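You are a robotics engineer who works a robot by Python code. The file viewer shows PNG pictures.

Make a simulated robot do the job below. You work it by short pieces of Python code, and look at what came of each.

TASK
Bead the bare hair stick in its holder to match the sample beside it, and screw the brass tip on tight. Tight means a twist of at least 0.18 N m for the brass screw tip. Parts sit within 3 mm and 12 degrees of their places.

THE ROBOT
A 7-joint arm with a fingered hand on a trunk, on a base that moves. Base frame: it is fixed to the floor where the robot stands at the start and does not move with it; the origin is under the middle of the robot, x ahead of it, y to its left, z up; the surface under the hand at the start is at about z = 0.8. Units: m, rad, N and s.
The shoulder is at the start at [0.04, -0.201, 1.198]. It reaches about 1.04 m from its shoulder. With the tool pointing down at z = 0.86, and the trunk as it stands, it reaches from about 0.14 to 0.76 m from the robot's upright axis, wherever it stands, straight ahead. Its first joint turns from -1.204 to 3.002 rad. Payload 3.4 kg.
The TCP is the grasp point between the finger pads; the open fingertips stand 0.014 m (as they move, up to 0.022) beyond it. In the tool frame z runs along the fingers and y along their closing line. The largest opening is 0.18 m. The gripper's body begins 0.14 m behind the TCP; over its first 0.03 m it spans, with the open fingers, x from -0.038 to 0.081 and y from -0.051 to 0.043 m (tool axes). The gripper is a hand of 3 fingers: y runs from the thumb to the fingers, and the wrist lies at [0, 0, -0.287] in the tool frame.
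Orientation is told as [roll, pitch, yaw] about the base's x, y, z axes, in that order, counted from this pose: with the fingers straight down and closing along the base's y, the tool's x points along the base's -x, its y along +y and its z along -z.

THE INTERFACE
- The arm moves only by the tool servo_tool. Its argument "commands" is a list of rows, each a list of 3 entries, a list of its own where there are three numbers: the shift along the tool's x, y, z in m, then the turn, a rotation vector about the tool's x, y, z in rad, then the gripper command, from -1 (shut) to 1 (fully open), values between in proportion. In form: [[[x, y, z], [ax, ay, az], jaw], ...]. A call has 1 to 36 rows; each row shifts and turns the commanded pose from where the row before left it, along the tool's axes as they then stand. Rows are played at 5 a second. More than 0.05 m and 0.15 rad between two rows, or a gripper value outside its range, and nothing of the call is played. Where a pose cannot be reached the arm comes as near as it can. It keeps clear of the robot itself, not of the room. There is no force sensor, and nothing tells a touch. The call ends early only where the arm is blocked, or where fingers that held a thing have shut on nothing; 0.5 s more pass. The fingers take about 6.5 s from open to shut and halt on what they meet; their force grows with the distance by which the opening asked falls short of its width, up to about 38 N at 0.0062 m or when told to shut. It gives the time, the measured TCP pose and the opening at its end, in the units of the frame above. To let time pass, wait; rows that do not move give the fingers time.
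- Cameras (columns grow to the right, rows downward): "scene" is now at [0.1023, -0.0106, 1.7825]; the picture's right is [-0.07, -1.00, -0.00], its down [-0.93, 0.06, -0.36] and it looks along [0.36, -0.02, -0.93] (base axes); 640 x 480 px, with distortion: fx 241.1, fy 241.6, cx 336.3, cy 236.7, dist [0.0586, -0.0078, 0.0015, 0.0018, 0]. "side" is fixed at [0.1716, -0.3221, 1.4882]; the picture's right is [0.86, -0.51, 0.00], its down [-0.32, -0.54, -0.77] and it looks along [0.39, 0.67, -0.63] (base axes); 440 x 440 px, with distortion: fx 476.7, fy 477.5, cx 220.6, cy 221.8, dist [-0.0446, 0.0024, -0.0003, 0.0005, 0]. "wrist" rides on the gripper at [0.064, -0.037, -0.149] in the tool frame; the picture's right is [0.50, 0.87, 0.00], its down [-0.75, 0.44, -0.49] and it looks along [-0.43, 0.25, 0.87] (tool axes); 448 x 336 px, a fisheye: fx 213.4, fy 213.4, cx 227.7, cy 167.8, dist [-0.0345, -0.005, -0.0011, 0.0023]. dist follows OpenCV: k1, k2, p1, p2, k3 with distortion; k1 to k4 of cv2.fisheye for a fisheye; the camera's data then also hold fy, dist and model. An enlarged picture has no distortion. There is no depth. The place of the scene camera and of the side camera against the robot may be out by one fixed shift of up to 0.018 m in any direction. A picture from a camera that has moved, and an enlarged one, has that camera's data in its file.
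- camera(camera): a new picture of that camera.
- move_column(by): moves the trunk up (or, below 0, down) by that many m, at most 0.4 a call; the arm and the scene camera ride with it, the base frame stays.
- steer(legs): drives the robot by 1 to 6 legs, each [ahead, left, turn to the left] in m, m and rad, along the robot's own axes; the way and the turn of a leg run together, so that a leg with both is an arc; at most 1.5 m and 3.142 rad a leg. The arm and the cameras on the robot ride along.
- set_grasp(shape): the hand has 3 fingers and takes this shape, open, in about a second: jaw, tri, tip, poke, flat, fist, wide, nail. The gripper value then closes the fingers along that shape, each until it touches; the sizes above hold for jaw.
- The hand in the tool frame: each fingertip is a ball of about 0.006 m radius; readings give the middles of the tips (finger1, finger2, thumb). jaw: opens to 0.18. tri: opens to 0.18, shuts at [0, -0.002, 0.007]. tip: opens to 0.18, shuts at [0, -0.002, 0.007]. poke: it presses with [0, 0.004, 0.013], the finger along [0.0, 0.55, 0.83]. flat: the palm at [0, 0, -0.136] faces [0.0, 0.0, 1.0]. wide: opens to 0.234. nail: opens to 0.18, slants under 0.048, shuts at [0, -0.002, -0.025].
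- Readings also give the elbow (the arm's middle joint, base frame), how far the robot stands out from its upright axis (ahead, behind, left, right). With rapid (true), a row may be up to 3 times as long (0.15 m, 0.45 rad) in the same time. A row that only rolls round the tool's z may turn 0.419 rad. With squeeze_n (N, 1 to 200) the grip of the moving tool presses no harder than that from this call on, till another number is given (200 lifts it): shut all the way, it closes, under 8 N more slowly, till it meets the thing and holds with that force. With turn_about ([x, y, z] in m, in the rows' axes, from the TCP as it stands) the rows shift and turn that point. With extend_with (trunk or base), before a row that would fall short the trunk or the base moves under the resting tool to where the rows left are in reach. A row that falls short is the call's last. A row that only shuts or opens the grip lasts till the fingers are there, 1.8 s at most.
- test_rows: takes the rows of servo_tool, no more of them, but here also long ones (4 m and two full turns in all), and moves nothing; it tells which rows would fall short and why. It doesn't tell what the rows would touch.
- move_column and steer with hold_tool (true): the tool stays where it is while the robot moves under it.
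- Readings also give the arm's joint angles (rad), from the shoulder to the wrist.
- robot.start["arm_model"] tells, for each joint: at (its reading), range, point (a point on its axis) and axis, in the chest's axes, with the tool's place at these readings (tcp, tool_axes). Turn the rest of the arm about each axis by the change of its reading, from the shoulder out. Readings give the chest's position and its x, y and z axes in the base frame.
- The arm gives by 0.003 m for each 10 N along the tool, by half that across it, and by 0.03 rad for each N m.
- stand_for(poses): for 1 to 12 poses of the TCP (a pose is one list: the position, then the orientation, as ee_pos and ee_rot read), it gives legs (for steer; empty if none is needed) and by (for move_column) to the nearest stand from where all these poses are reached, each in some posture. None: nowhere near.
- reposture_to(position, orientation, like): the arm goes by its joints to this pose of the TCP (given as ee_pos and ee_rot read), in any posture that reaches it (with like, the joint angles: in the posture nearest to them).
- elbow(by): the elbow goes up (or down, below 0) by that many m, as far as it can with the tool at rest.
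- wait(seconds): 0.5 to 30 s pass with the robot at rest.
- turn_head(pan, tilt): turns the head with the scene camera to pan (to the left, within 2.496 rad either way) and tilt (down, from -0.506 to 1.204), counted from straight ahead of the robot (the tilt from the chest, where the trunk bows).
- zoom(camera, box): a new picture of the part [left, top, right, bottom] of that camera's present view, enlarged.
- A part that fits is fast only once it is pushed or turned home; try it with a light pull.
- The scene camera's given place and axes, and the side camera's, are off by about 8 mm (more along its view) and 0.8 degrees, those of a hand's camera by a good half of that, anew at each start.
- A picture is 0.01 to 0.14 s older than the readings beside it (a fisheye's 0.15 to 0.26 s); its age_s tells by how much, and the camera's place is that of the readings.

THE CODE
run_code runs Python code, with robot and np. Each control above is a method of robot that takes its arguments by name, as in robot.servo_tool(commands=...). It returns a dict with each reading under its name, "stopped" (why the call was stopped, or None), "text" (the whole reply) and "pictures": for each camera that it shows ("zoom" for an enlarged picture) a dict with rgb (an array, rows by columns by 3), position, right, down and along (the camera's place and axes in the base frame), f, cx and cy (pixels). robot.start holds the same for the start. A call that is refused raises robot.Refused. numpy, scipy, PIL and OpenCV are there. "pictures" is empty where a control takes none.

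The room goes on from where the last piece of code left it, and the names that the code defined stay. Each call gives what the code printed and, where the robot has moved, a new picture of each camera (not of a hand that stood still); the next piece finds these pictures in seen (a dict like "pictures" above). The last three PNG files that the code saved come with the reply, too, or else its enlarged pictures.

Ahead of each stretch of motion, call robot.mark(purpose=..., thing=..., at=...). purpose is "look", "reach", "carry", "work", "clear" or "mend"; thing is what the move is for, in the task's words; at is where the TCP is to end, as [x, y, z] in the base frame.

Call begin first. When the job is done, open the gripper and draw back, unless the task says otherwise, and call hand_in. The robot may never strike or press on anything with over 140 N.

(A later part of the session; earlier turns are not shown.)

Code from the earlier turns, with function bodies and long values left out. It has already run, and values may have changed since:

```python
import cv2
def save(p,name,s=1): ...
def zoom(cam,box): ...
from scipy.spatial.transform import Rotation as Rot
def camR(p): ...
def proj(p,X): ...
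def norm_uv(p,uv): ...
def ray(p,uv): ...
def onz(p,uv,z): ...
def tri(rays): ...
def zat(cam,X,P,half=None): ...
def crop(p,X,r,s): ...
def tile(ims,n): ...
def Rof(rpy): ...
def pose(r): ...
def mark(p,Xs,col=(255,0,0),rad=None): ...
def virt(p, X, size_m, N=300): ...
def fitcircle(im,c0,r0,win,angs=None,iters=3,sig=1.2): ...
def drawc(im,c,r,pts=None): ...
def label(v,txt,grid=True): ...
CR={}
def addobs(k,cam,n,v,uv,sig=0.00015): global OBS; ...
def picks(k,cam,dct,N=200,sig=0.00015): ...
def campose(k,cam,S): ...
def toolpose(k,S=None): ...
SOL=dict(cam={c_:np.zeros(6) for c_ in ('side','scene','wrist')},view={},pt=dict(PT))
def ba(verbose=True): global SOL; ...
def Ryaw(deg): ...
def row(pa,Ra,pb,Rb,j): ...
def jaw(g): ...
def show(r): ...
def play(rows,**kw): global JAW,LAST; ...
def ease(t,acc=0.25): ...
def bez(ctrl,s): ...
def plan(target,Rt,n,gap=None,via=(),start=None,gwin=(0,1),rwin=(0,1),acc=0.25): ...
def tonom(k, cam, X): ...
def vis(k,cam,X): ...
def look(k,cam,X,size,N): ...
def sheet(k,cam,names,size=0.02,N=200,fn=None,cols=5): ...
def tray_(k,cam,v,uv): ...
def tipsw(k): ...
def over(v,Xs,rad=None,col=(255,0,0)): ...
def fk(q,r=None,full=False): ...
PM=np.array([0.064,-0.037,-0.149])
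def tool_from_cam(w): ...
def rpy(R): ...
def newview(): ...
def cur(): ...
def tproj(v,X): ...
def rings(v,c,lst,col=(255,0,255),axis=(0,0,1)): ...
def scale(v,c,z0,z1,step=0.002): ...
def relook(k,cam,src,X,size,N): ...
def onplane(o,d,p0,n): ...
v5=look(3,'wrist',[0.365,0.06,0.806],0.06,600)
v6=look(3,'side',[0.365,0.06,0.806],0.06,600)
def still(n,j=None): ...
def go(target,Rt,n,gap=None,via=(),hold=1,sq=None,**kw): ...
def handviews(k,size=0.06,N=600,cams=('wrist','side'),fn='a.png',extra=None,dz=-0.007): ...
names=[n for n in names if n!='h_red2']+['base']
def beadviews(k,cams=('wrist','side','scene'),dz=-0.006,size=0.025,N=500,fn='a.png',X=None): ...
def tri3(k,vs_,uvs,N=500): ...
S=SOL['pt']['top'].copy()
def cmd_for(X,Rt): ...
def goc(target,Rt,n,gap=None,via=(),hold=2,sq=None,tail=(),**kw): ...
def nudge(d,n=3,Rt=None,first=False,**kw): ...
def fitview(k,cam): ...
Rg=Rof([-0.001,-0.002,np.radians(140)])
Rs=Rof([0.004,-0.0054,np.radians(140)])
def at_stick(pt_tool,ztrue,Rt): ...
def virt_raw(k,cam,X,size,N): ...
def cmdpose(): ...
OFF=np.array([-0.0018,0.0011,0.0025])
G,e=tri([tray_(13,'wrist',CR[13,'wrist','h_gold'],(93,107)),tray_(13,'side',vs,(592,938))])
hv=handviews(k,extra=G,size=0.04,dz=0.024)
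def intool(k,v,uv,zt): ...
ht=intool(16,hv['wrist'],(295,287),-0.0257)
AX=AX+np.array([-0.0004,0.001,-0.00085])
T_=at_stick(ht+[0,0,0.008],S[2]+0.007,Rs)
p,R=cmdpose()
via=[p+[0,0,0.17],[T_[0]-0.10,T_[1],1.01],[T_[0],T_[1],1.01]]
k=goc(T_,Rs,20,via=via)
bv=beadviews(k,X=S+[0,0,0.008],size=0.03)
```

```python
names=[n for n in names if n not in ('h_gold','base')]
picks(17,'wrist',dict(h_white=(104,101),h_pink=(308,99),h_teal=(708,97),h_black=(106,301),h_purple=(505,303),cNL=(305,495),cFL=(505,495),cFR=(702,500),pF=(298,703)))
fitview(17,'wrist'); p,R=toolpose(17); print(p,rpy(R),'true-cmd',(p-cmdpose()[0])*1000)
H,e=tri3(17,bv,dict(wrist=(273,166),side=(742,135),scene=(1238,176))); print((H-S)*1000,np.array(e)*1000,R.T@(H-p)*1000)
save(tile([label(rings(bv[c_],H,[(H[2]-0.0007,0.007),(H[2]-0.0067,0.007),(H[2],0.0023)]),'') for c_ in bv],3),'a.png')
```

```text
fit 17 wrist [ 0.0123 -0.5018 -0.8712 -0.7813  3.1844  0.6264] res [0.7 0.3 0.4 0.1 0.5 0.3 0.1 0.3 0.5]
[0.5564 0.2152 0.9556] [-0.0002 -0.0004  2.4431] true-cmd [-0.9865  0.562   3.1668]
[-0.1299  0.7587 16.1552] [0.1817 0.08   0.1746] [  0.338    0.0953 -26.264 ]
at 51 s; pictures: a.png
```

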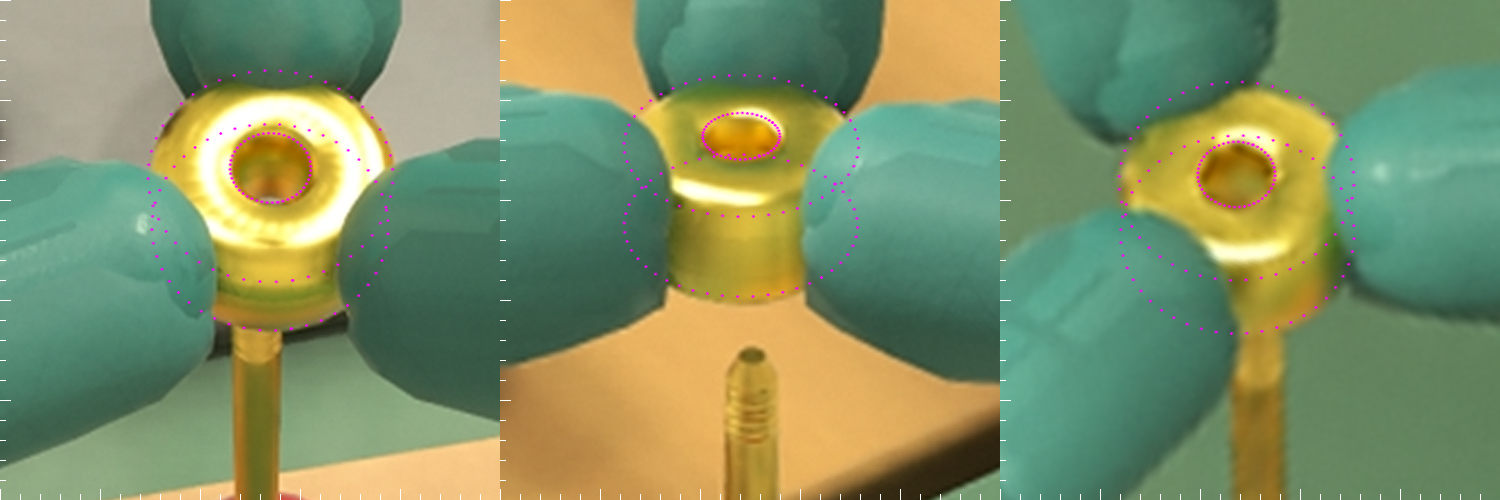

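```python
k=nudge([0.15,-0.75,-18],8,first=True)
bv=beadviews(k,X=S+[0,0,-0.004],size=0.03)
```

```text
t 53.0 stopped None pos [0.5562, 0.2145, 0.9384] rot [-0.003, -0.002, 2.444] gap 0.0115
  tips [[0.0094, 0.006, -0.0266], [-0.0098, 0.006, -0.0251], [-0.0005, -0.011, -0.0263]] q [1.7, -0.141, -1.576, 0.944, -1.517, 1.592, 0.213] elbow [0.4158, -0.1147, 1.2179] chest [0.026, -0.001, 1.1961]
view 18 tool [0.5559 0.2135 0.9372] [-0.0021 -0.0015  2.4437]
cmd [0.5575 0.2139 0.9345]
at 53 s; pictures: scene, wrist, side, a.png
```

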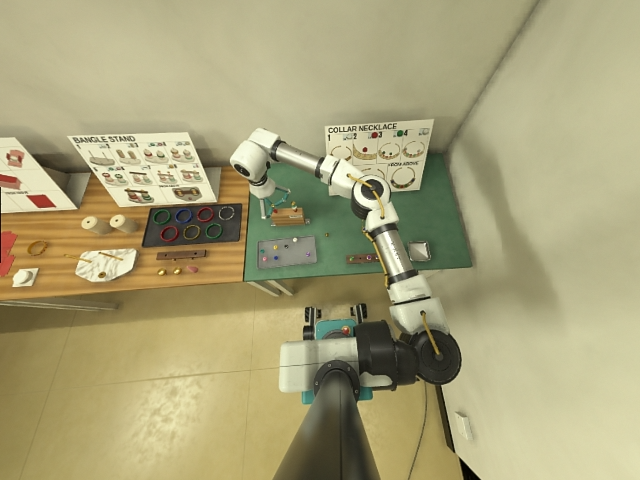

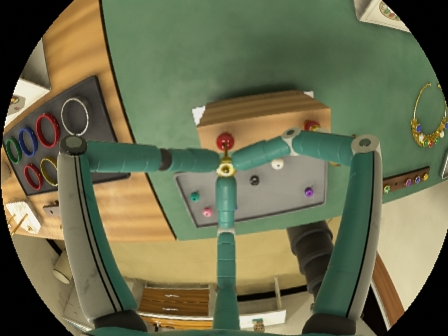

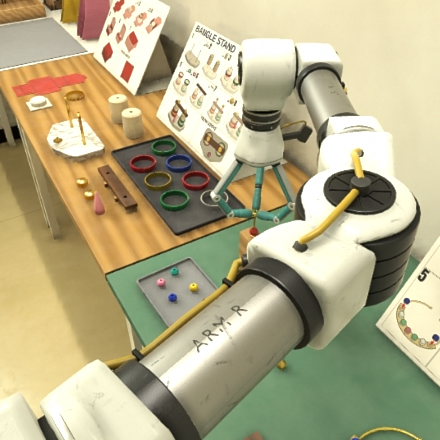

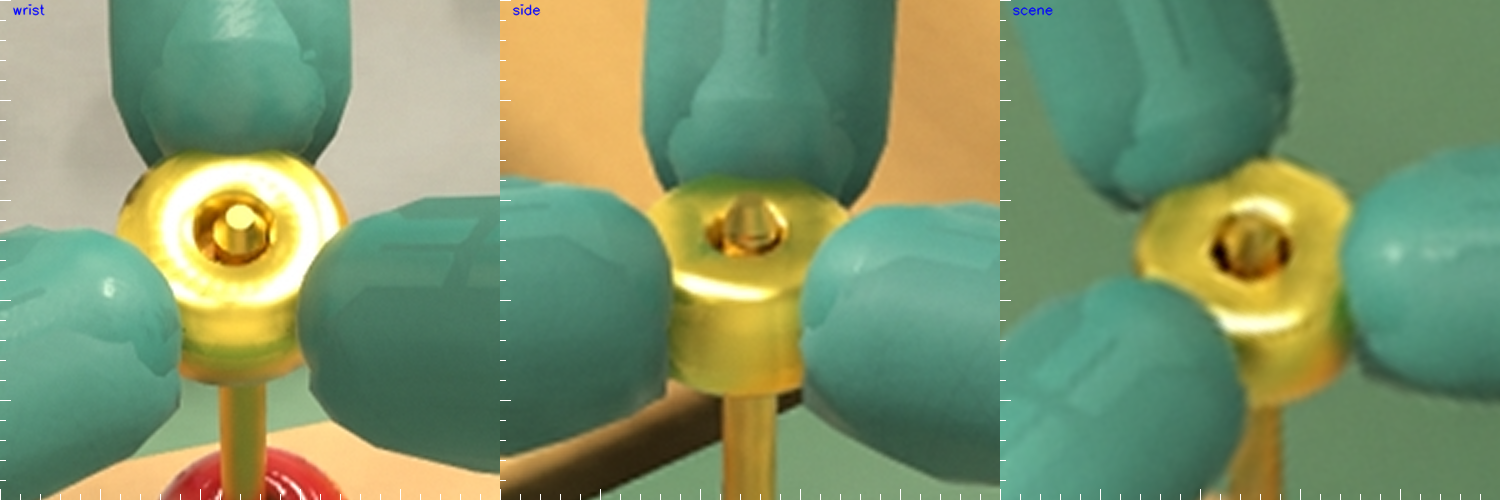

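```python
k=nudge([0.5,0.35,-33],8,hold=1,tail=still(1,jaw(0.028)))
bv=beadviews(k,X=np.r_[S[:2],0.926],size=0.06)
# tray rim from earlier pictures
W=SOL['pt']['h_white']; TL=SOL['pt']['h_teal']
RV=[relook(0,'side',CR[0,'side','h_white']['src'],W+[0.008,0,-0.012],0.05,500),
    relook(0,'scene',CR[0,'scene','h_white']['src'],W+[0.008,0,-0.012],0.05,500),
    relook(1,'wrist',CR[1,'wrist','h_white']['src'],W+[0.008,0,-0.012],0.05,500),
    relook(12,'wrist',CR[12,'wrist','h_white']['src'],W+[0.008,0,-0.012],0.05,500),
    relook(17,'wrist',CR[17,'wrist','h_teal']['src'],TL+[0,0.012,-0.008],0.05,500),
    relook(0,'side',CR[0,'side','h_teal']['src'],TL+[0,0.012,-0.008],0.05,500)]
save(tile([label(v,str(i)) for i,v in enumerate(RV)],3),'b.png')
```

```text
t 55.9 stopped None pos [0.5569, 0.2146, 0.9056] rot [-0.003, -0.002, 2.444] gap 0.0279
  tips [[0.0178, 0.0096, -0.0248], [-0.0187, 0.0103, -0.0256], [0.0, -0.0195, -0.0245]] q [1.655, -0.14, -1.602, 0.946, -1.541, 1.55, 0.215] elbow [0.4164, -0.1152, 1.2035] chest [0.026, -0.001, 1.1961]
view 19 tool [0.5568 0.2143 0.9027] [-0.0018 -0.0007  2.4435]
cmd [0.558  0.2143 0.9015]
at 56 s; pictures: scene, wrist, side, a.png, b.png
```

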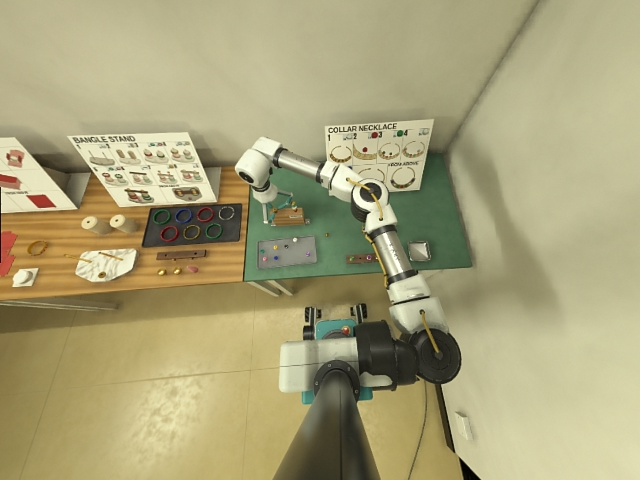

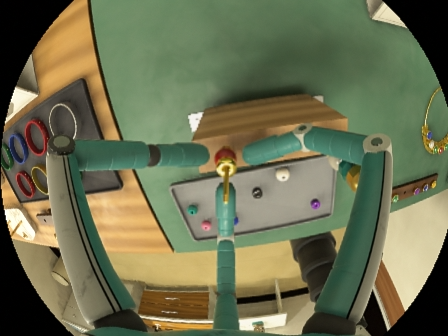

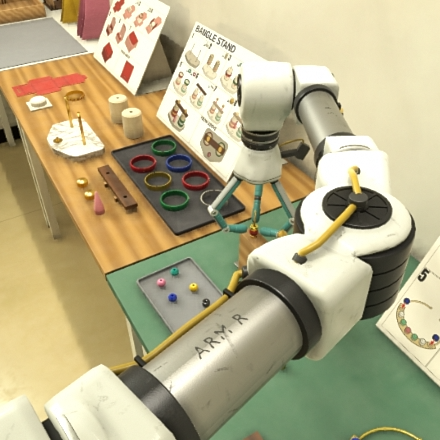

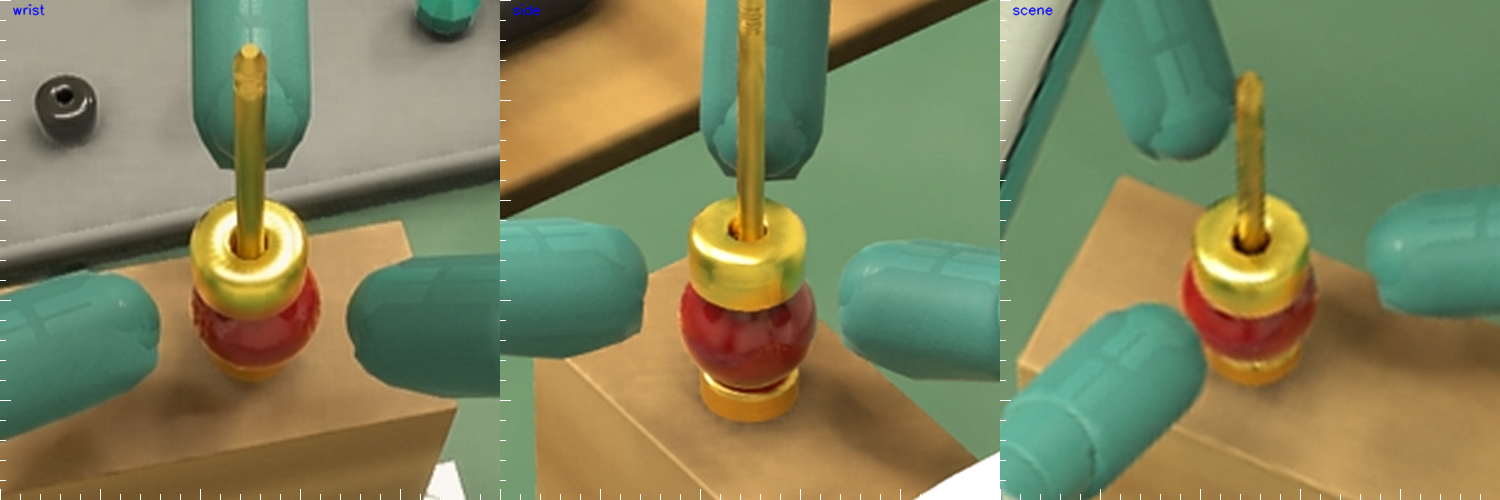

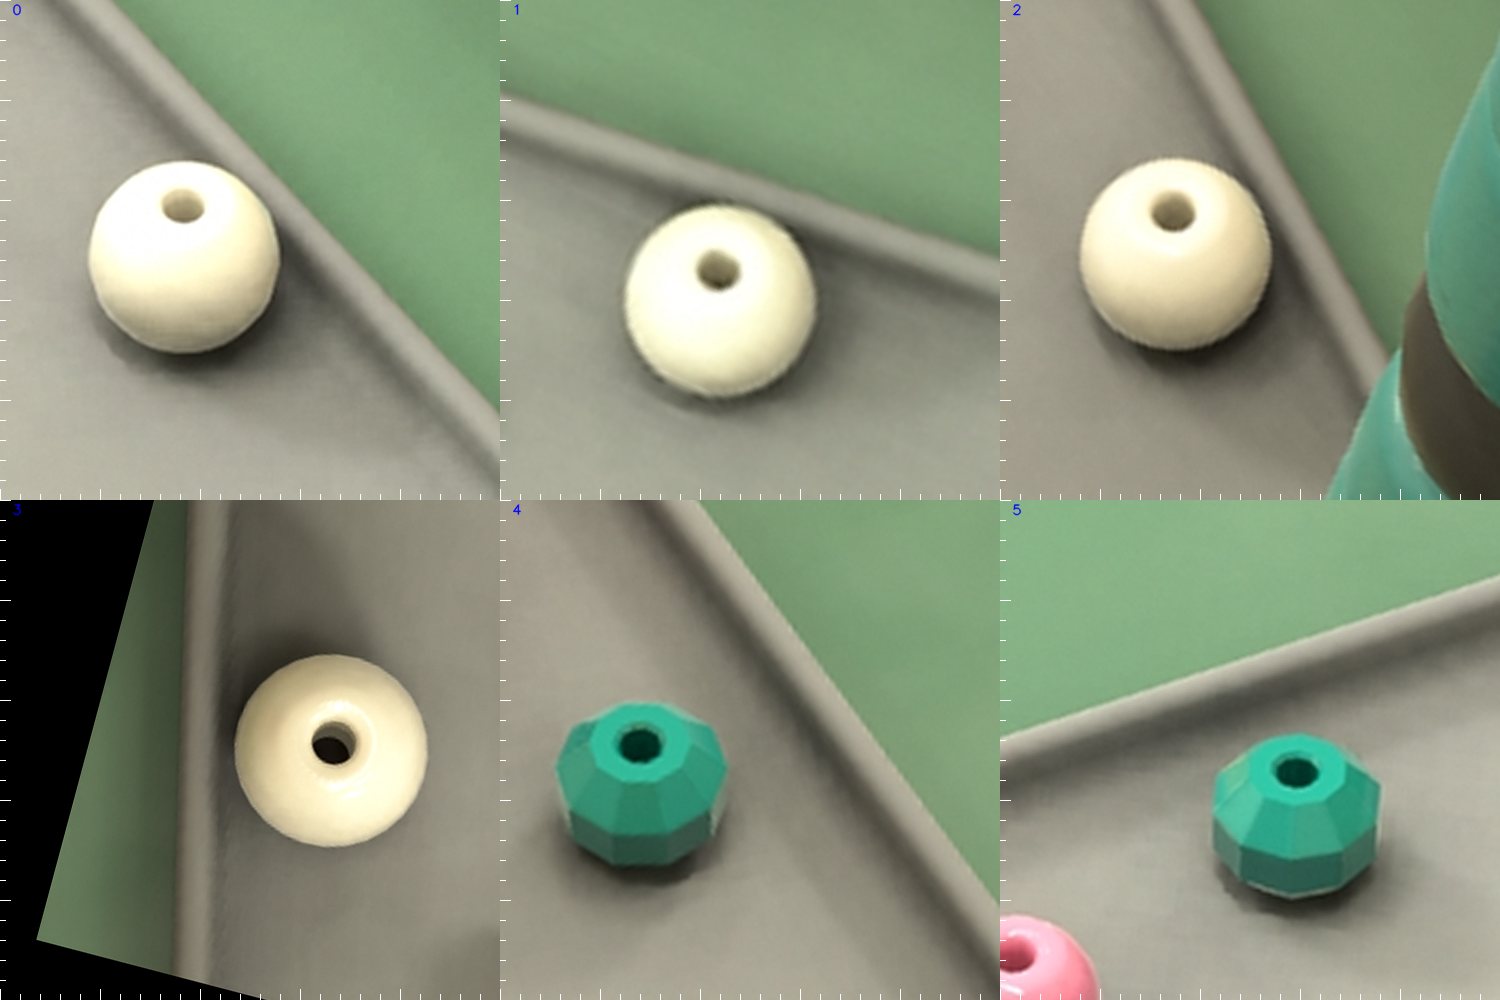

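```python
edges={0:[(107,0),(499,410)],1:[(0,92),(499,255)],2:[(192,0),(388,355)],3:[(187,0),(175,470)],4:[(200,0),(499,407)],5:[(0,237),(499,76)]}
for i,uvs in edges.items():
    v=RV[i]
    for z in (0.806,0.808):
        pts=[onplane(*tray_(v['k'],v['cam'],v,uv),np.array([0,0,z]),np.array([0,0,1.]))-(W if i<4 else TL) for uv in uvs]
        ax=0 if i<4 else 1
        d=pts[1]-pts[0]; t=-pts[0][1-ax]/d[1-ax]; o,dd=tray_(v['k'],v['cam'],v,(250,250))
        print(i,z,'outer edge offset',round((pts[0]+t*d)[ax]*1000,2),'slope deg',round(np.degrees(np.arctan(d[ax]/d[1-ax])),1),'view tilt',round(np.degrees(np.arctan2(dd[ax],-dd[2])),1))
```

```text
0 0.806 outer edge offset 16.43 slope deg -3.2 view tilt 24.6
0 0.808 outer edge offset 15.41 slope deg -3.2 view tilt 24.6
1 0.806 outer edge offset 16.29 slope deg -3.1 view tilt 21.1
1 0.808 outer edge offset 15.49 slope deg -3.1 view tilt 21.1
2 0.806 outer edge offset 15.62 slope deg -2.9 view tilt 12.5
2 0.808 outer edge offset 15.08 slope deg -2.9 view tilt 12.5
3 0.806 outer edge offset 14.93 slope deg -3.1 view tilt 0.1
3 0.808 outer edge offset 14.87 slope deg -3.1 view tilt 0.1
4 0.806 outer edge offset 24.36 slope deg 2.3 view tilt 18.9
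4 0.808 outer edge offset 23.55 slope deg 2.3 view tilt 18.9
5 0.806 outer edge offset 25.7 slope deg 2.4 view tilt 42.8
5 0.808 outer edge offset 23.84 slope deg 2.4 view tilt 42.8
at 56 s; pictures: none, as the robot has not moved
```

```python
def ortho(k,cam,src,c,z,size=0.024,N=300):
    xs=np.linspace(size/2,-size/2,N); Xg,Yg=np.meshgrid(c[0]+xs,c[1]+xs,indexing='ij')
    X=np.c_[Xg.ravel(),Yg.ravel(),np.full(N*N,z)]
    uv=proj(src,tonom(k,cam,X)).astype(np.float32).reshape(N,N,2)
    im=cv2.remap(src['rgb'],uv[...,0],uv[...,1],cv2.INTER_CUBIC)
    im=np.clip((im.astype(float)-60)*2,0,255).astype(np.uint8)
    for t in range(0,N,50): im[t,::4]=(255,0,0); im[::4,t]=(255,0,0)
    return im
c0=onplane(*tray_(3,'wrist',v5,(355,330)),np.array([0,0,0.809]),np.array([0,0,1.])); print(c0)
ims=[ortho(3,cam,v['src'],c0,z,N=400) for cam,v in (('wrist',v5),('side',v6)) for z in (0.807,0.809,0.811)]
save(tile(ims,3),'a.png')
```

```text
[0.3643 0.0672 0.809 ]
at 56 s; pictures: a.png
```

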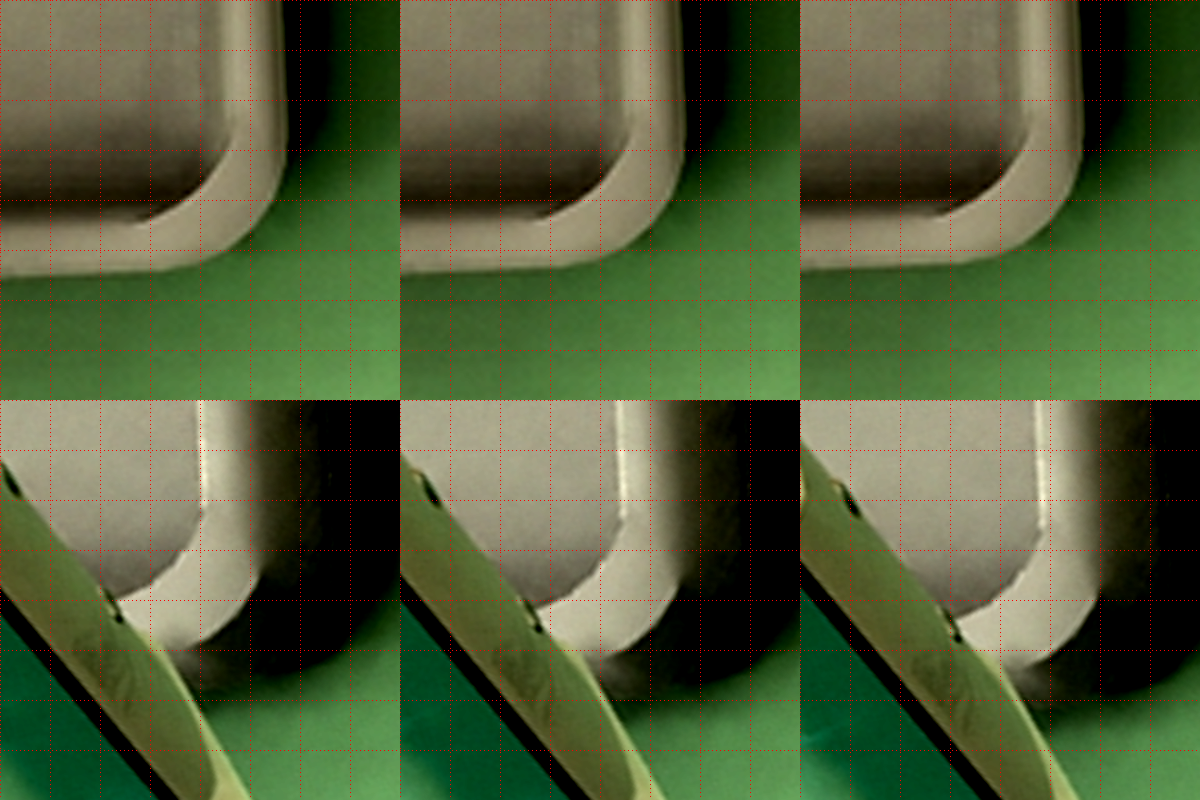

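```python
def hand_pts(gap):
    rho=gap/2+0.0052; out=[]
    def seg(a,b,r,n=8):
        for t in np.linspace(0,1,n): out.append(np.r_[np.array(a)*(1-t)+np.array(b)*t,r])
    for az,j1,j2 in ((30,(rho+0.038,-0.038),(0.076+0.3*(rho-0.01),-0.083)),(150,(rho+0.038,-0.038),(0.076+0.3*(rho-0.01),-0.083)),(270,(rho+0.028,-0.0525),(0.078+0.3*(rho-0.01),-0.086))):
        e=np.array([np.cos(np.radians(az)),np.sin(np.radians(az)),0]); z=np.array([0,0,1.])
        a=e*rho-0.0253*z; b=e*j1[0]+z*j1[1]; c_=e*j2[0]+z*j2[1]; d=e*0.033-0.15*z
        seg(a,b,0.0073);seg(b,c_,0.009);seg(c_,d,0.010)
    out.append(np.r_[PM+[0.005,-0.003,-0.01],0.026]); out.append(np.array([0,0,-0.175,0.052]))
    return np.array(out)
STACK=[0.931]
def clearance(p,R,gap,skip=()):
    h=hand_pts(gap); X=h[:,:3]@R.T+p; r=h[:,3]; res={}
    def cyl(c,rad,z1):
        dr=np.maximum(np.linalg.norm(X[:,:2]-c[:2],axis=1)-rad,0); dz=np.maximum(X[:,2]-z1,0); return (np.hypot(dr,dz)-r).min()
    P=SOL['pt']
    res['stick']=min(cyl(P['top'],0.0017,0.966),cyl(P['top'],0.009,STACK[0])); res['sample']=min(cyl(P['stop'],0.009,0.973),cyl(P['stop'],0.003,0.98))
    lo=np.array([0.5418,0.109,0.7]);hi=np.array([0.572,0.239,0.904]); res['holder']=(np.linalg.norm(np.maximum(np.maximum(lo-X,X-hi),0),axis=1)-r).min()
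    for n in ('h_white','h_pink','h_yellow','h_teal','h_blue','h_black','h_purple','tiptop'):
        if n not in skip: res[n]=cyl(P[n],0.008,P[n][2])
    return res
def checkrows(rows,skip=()):
    p,R=cmdpose(); best={}
    for d,w,j in rows:
        for s in (0.5,1):
            c_=clearance(p+OFF+R@np.array(d)*s,R@Rot.from_rotvec(np.array(w)*s).as_matrix(),max((j+1)*0.09,0.014),skip)
            for n,v in c_.items(): best[n]=min(best.get(n,9),v)
        p=p+R@np.array(d); R=R@Rot.from_rotvec(w).as_matrix()
    print({n:round(v*1000,1) for n,v in best.items()},'max step',max(np.linalg.norm(x[0]) for x in rows).round(4),max(np.linalg.norm(x[1]) for x in rows).round(3))
OFF=np.array([-0.0012,0.0002,0.0033])
azr=np.radians(3.1)
TILT=Rot.from_rotvec(np.radians(-10)*np.array([-np.sin(azr),np.cos(azr),0])).as_matrix()
Rw=TILT@Ryaw(273); print(Rw[:,2])
WC=W-[0,0,0.0079]
gcw=np.array([0.0002,0.0001,-0.0251+0.0032])
Tw=WC-Rw@gcw-OFF; Th=Tw+[-0.0005,0,0.014]
p,R=cmdpose()
via=[p+[0,0,0.10],p+[-0.01,0,0.10],[Th[0],Th[1],0.99],[Th[0],Th[1],0.93]]
rows,Pp=plan(Th,Rw,27,gap=0.028,via=via,start=cmdpose(),rwin=(0.17,0.92),acc=0.2); checkrows(rows)
print(robot.test_rows(commands=rows)['text'])
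```

```text
[ 0.1734  0.0094 -0.9848]
{'stick': np.float64(2.7), 'sample': np.float64(10.1), 'holder': np.float64(19.4), 'h_white': np.float64(6.2), 'h_pink': np.float64(110.6), 'h_yellow': np.float64(50.6), 'h_teal': np.float64(96.4), 'h_blue': np.float64(75.6), 'h_black': np.float64(26.3), 'h_purple': np.float64(47.4), 'tiptop': np.float64(77.7)} max step 0.0146 0.144
every row is in reach
fingertips at the last pose, as now bent (base frame): [[0.475, 0.17, 0.83], [0.477, 0.134, 0.83], [0.446, 0.15, 0.825]]
at 56 s; pictures: scene, wrist, side
```

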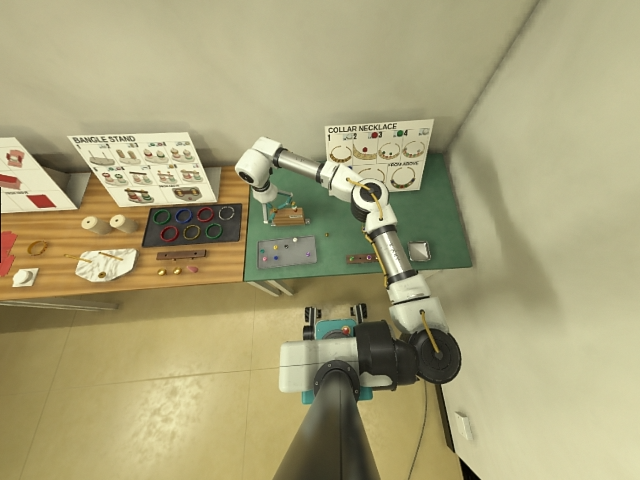

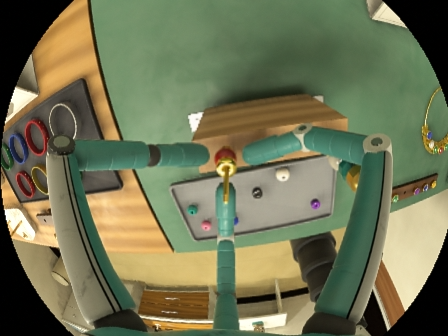

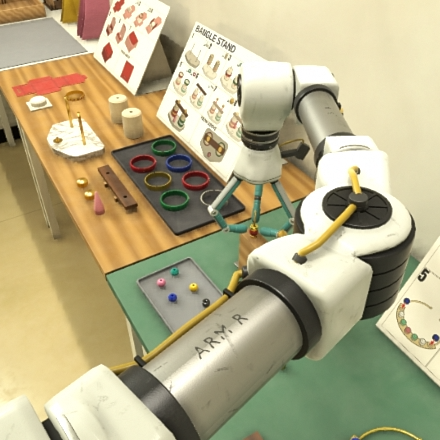

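```python
robot.mark(purpose='reach',thing='white pearl bead',at=[float(x) for x in Tw+OFF])
k=goc(Th,Rw,27,gap=0.027,via=via,rwin=(0.17,0.92),acc=0.2)
def handviews(k,size=0.06,N=600,cams=('wrist','side'),fn='a.png',extra=None,zt=-0.024,draw=True):
    p,R=toolpose(k); ims=[]; out={}
    for cam in cams:
        v=look(k,cam,p+R[:,2]*zt,size,N); out[cam]=v
        w=over(v,tipsw(k),0.006) if draw else v
        if extra is not None: w=over(w,extra,col=(0,0,255))
        ims.append(label(w,cam))
    save(tile(ims,len(cams)),fn); return out
hv=handviews(k,extra=W)
sheet(k,'wrist',names)
```

```text
t 61.8 stopped None pos [0.4699, 0.1527, 0.8036] rot [0.176, -0.001, -1.519] gap 0.0282
  tips [[0.0178, 0.0096, -0.0248], [-0.0187, 0.0103, -0.0256], [0.0, -0.0195, -0.0245]] q [1.592, 0.07, -1.765, 1.564, -1.799, 1.358, -1.651] elbow [0.4284, -0.1961, 1.1704] chest [0.0248, -0.0016, 1.1969]
view 20 tool [0.4696 0.1533 0.8029] [ 0.1744  0.0017 -1.5209]
cmd [0.4709 0.1521 0.8005]
at 62 s; pictures: scene, wrist, side, a.png, wrist.png
```

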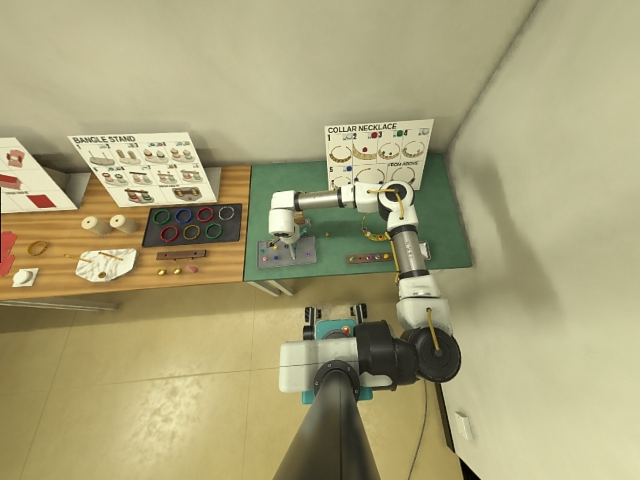

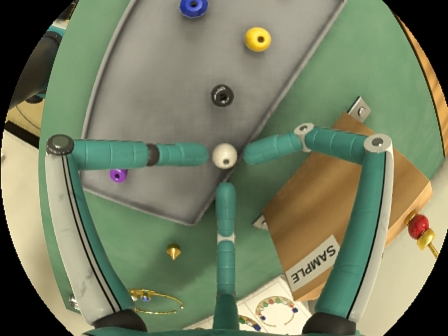

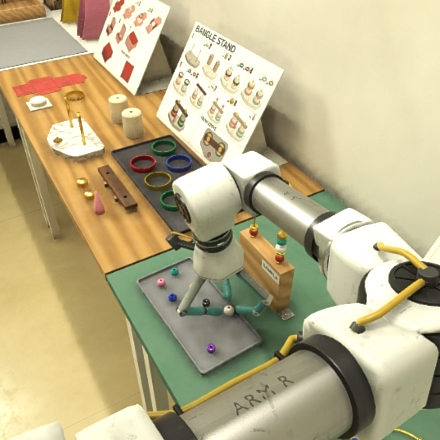

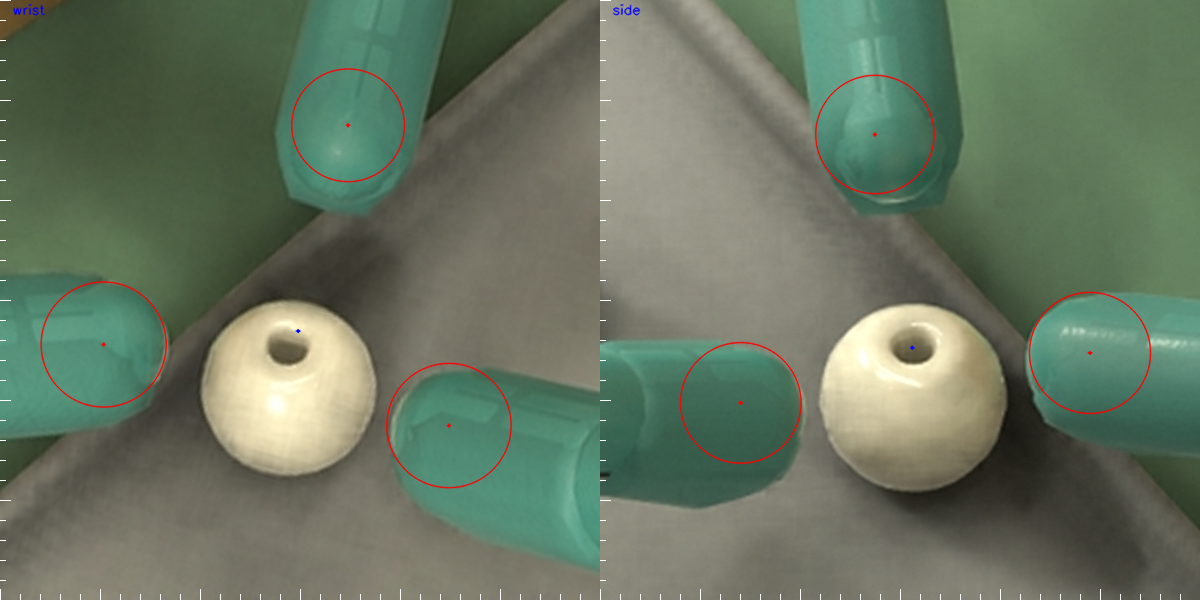

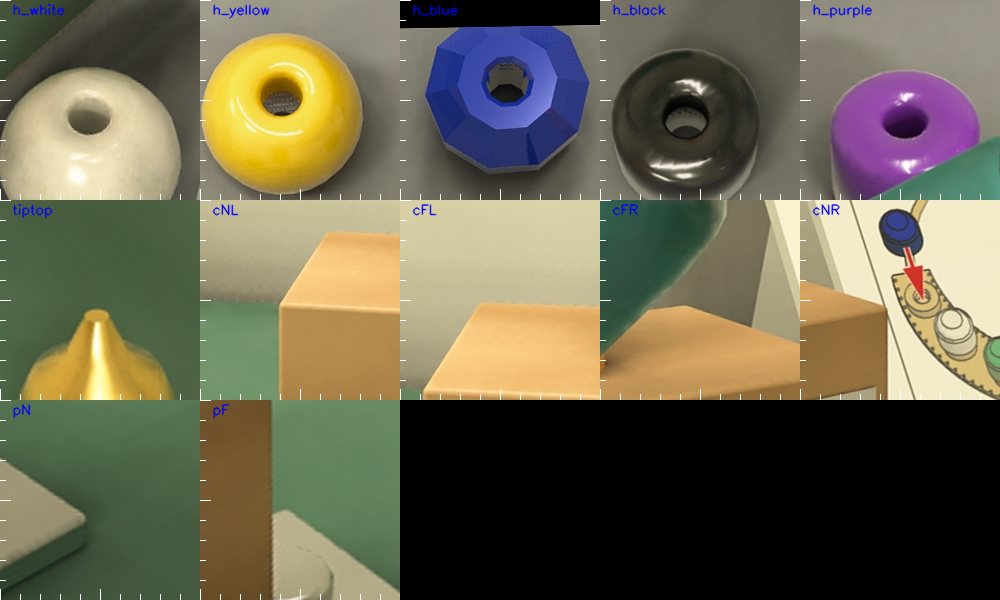

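```python
picks(20,'wrist',dict(h_white=(89,115),h_yellow=(281,96),h_blue=(507,81),h_black=(686,117),h_purple=(905,121),tiptop=(97,314),cNL=(280,305),cFL=(480,303),cFR=(686,305),cNR=(887,309),pN=(87,519),pF=(287,510)))
fitview(20,'wrist'); p,R=toolpose(20); print(p,rpy(R),'true-cmd',(p-cmdpose()[0])*1000)
dW=(WC-(p+R@gcw))*1000; print(dW); print(tipsw(20)+dW/1000)
```

```text
fit 20 wrist [ 0.4481 -1.9817  0.5819 -0.2539  1.9045  0.1884] res [1.5 0.9 0.7 0.9 1.3 0.6 0.7 0.7 1.2 0.9 3.9 1.2]
[0.47   0.1514 0.8034] [ 0.1725  0.0016 -1.5207] true-cmd [-0.8316 -0.784   2.9965]
[  0.0855   1.0009 -13.7044]
[[0.4744 0.1703 0.8159]
 [0.4768 0.1339 0.8167]
 [0.4467 0.1511 0.8105]]
at 62 s; pictures: none, as the robot has not moved
```

```python
k=nudge([0.0,1.0,-13.4],5,gap=0.0248,first=True,hold=1,gwin=(0.5,1),tail=still(1,-1),sq=5)
hv=handviews(k,extra=W,size=0.045,draw=False)
sheet(k,'wrist',names)
```

```text
t 64.0 stopped None pos [0.4707, 0.1532, 0.7908] rot [0.175, 0.0, -1.521] gap 0.0155
  tips [[0.0115, 0.0073, -0.0262], [-0.0116, 0.0074, -0.0248], [-0.0001, -0.0131, -0.0267]] q [1.574, 0.063, -1.777, 1.55, -1.815, 1.342, -1.651] elbow [0.4268, -0.1928, 1.1628] chest [0.0248, -0.0017, 1.1969]
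view 21 tool [0.4678 0.1532 0.7893] [ 0.1734  0.0014 -1.5215]
cmd [0.4709 0.1531 0.7871]
at 64 s; pictures: scene, wrist, side, a.png, wrist.png
```

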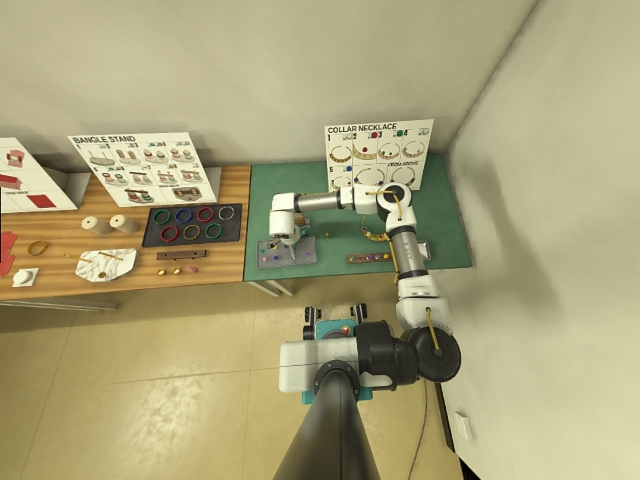

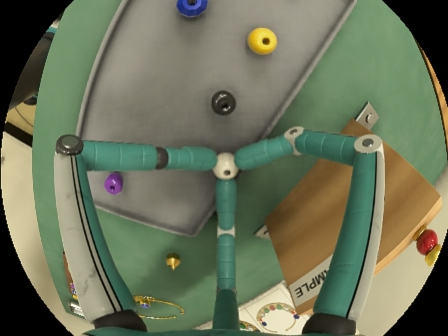

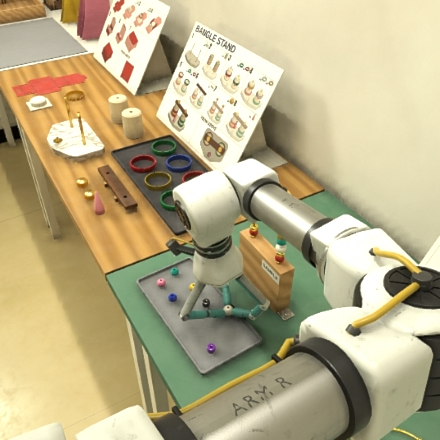

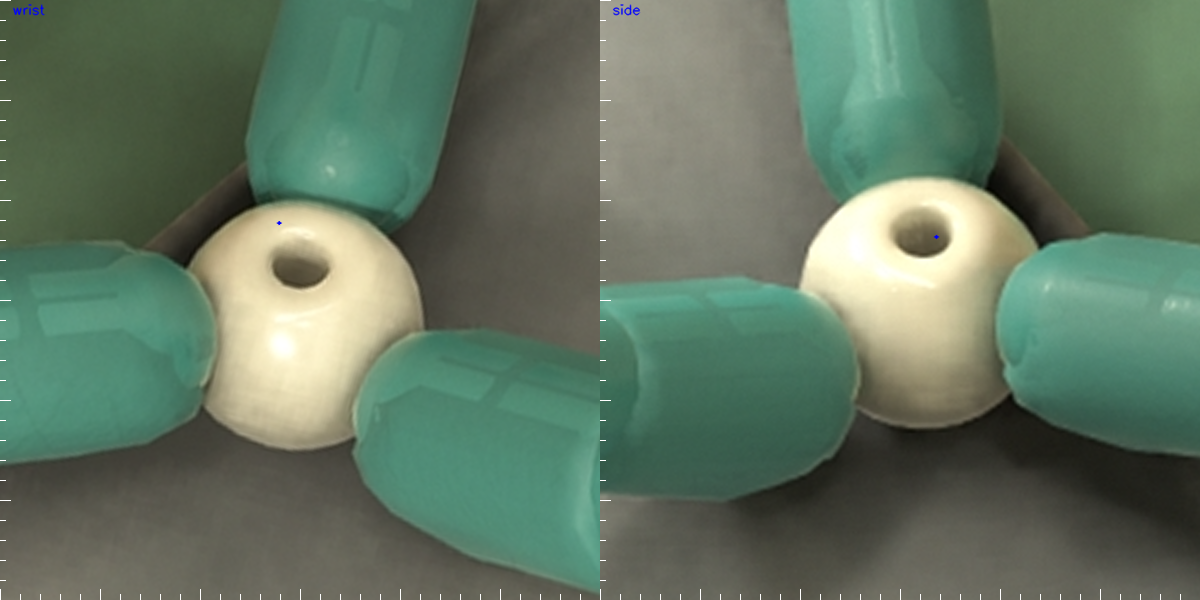

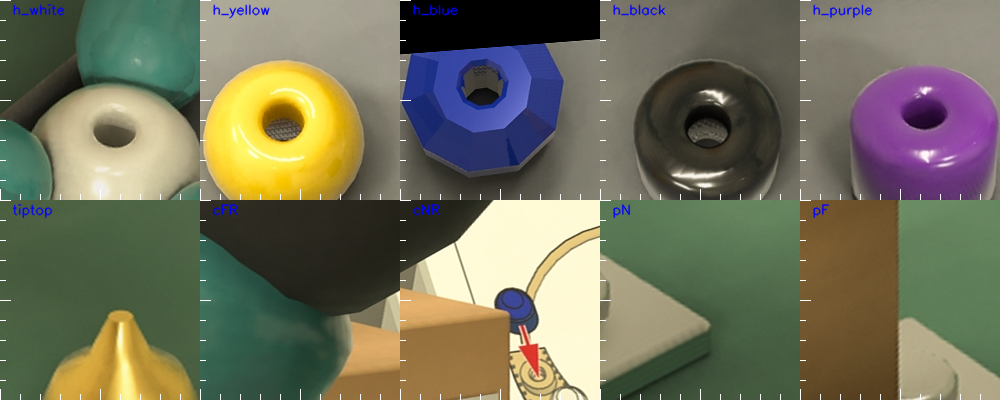

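```python
picks(21,'wrist',dict(h_yellow=(283,122),h_blue=(483,85),h_black=(708,127),h_purple=(924,113),tiptop=(121,315),cNR=(510,313),pN=(712,326),pF=(909,317)))
fitview(21,'wrist'); p,R=toolpose(21); print(p,rpy(R),'true-cmd',(p-cmdpose()[0])*1000)
H,e=tri3(21,hv,dict(wrist=(301,263),side=(922,231)),N=600); print((H-W)*1000,e,R.T@(H-p)*1000)
C,e=tri3(21,hv,dict(wrist=(300,325),side=(922,303)),N=600); print((C-WC)*1000,e,R.T@(C-p)*1000)
ctw=R.T@(C-p)
names=[n for n in names if n!='h_white']
robot.mark(purpose='carry',thing='white pearl bead',at=[float(S[0])+0.004,float(S[1]),0.918])
k=nudge([0,0,10],4,hold=1)
hv=handviews(k,size=0.045,draw=False)
```

```text
fit 21 wrist [ 2.3872 -0.5471  1.276   1.5646  2.3705  0.3547] res [1.1 0.7 0.4 0.4 0.4 0.7 3.9 1.9]
[0.4702 0.1527 0.7906] [ 0.1711  0.003  -1.5212] true-cmd [-0.6613 -0.4521  3.5564]
[-0.922   0.542   0.6251] [2.5265523136243586e-05, 2.526552313624698e-05] [  0.5134   0.3947 -29.6174]
[-0.8304  0.4371  0.3307] [9.596352373903294e-05, 9.596352373894196e-05] [  0.3793  -0.9157 -21.5284]
t 65.2 stopped None pos [0.4705, 0.1528, 0.7996] rot [0.175, -0.001, -1.52] gap 0.0155
  tips [[0.0115, 0.0073, -0.0262], [-0.0115, 0.0069, -0.0253], [-0.0001, -0.0131, -0.0267]] q [1.587, 0.066, -1.768, 1.559, -1.805, 1.354, -1.649] elbow [0.4249, -0.1936, 1.169] chest [0.0249, -0.0017, 1.1969]
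view 22 tool [0.4685 0.1537 0.7989] [ 0.1731  0.0013 -1.5205]
cmd [0.4709 0.1531 0.7971]
at 65 s; pictures: scene, wrist, side, a.png
```

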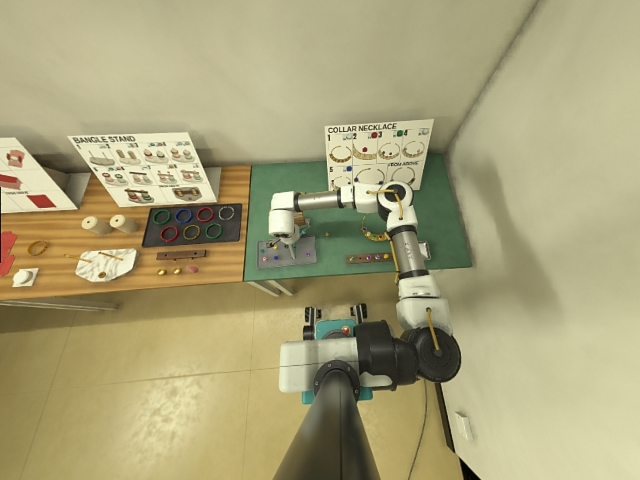

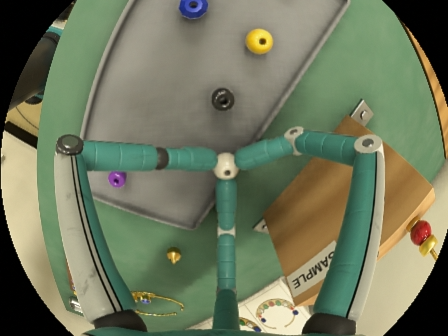

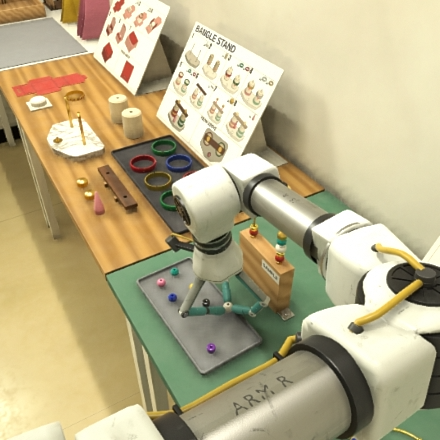

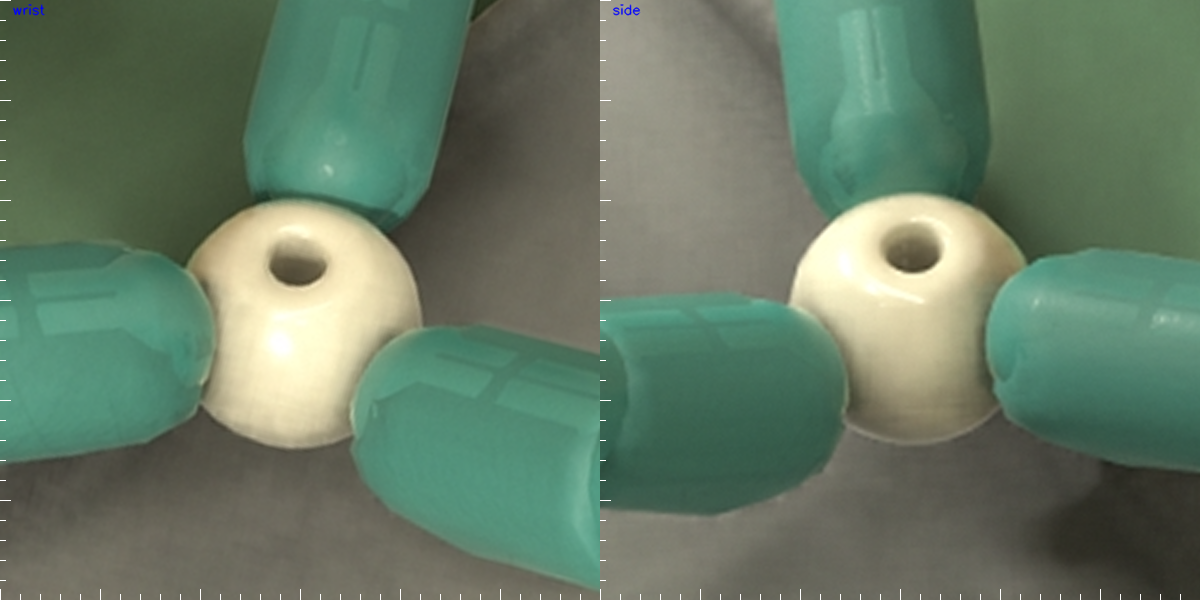

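```python
SAG=Rs@Rg.T; Rws=SAG@Rw
OFFS=np.array([-0.00045,-0.0001,0.003])
T_=S+[0,0,0.0085+0.006]-Rw@ctw-OFFS
p,R=cmdpose()
via=[p+[0,0,0.17],[p[0]+0.01,p[1]+0.04,1.02],[T_[0],T_[1],1.02]]
rows,Pp=plan(T_,Rws,17,via=via,start=cmdpose()); checkrows(rows,skip=('h_white',))
k=goc(T_,Rws,17,via=via)
bv=beadviews(k,X=S+[0,0,0.010],size=0.035)
sheet(k,'wrist',names)
```

```text
{'stick': np.float64(12.3), 'sample': np.float64(36.6), 'holder': np.float64(39.8), 'h_pink': np.float64(110.7), 'h_yellow': np.float64(49.8), 'h_teal': np.float64(97.7), 'h_blue': np.float64(76.0), 'h_black': np.float64(26.4), 'h_purple': np.float64(49.9), 'tiptop': np.float64(82.0)} max step 0.0233 0.0
t 69.1 stopped None pos [0.5614, 0.2148, 0.9608] rot [0.17, -0.003, -1.519] gap 0.0151
  tips [[0.011, 0.007, -0.0252], [-0.0122, 0.0067, -0.0252], [-0.0001, -0.0131, -0.0267]] q [1.77, -0.098, -1.597, 1.122, -1.597, 1.527, -1.97] elbow [0.414, -0.1288, 1.2432] chest [0.0262, -0.0009, 1.1976]
view 23 tool [0.5611 0.2149 0.9591] [ 0.1665  0.0004 -1.52  ]
cmd [0.5618 0.2142 0.9562]
at 69 s; pictures: scene, wrist, side, a.png, wrist.png
```

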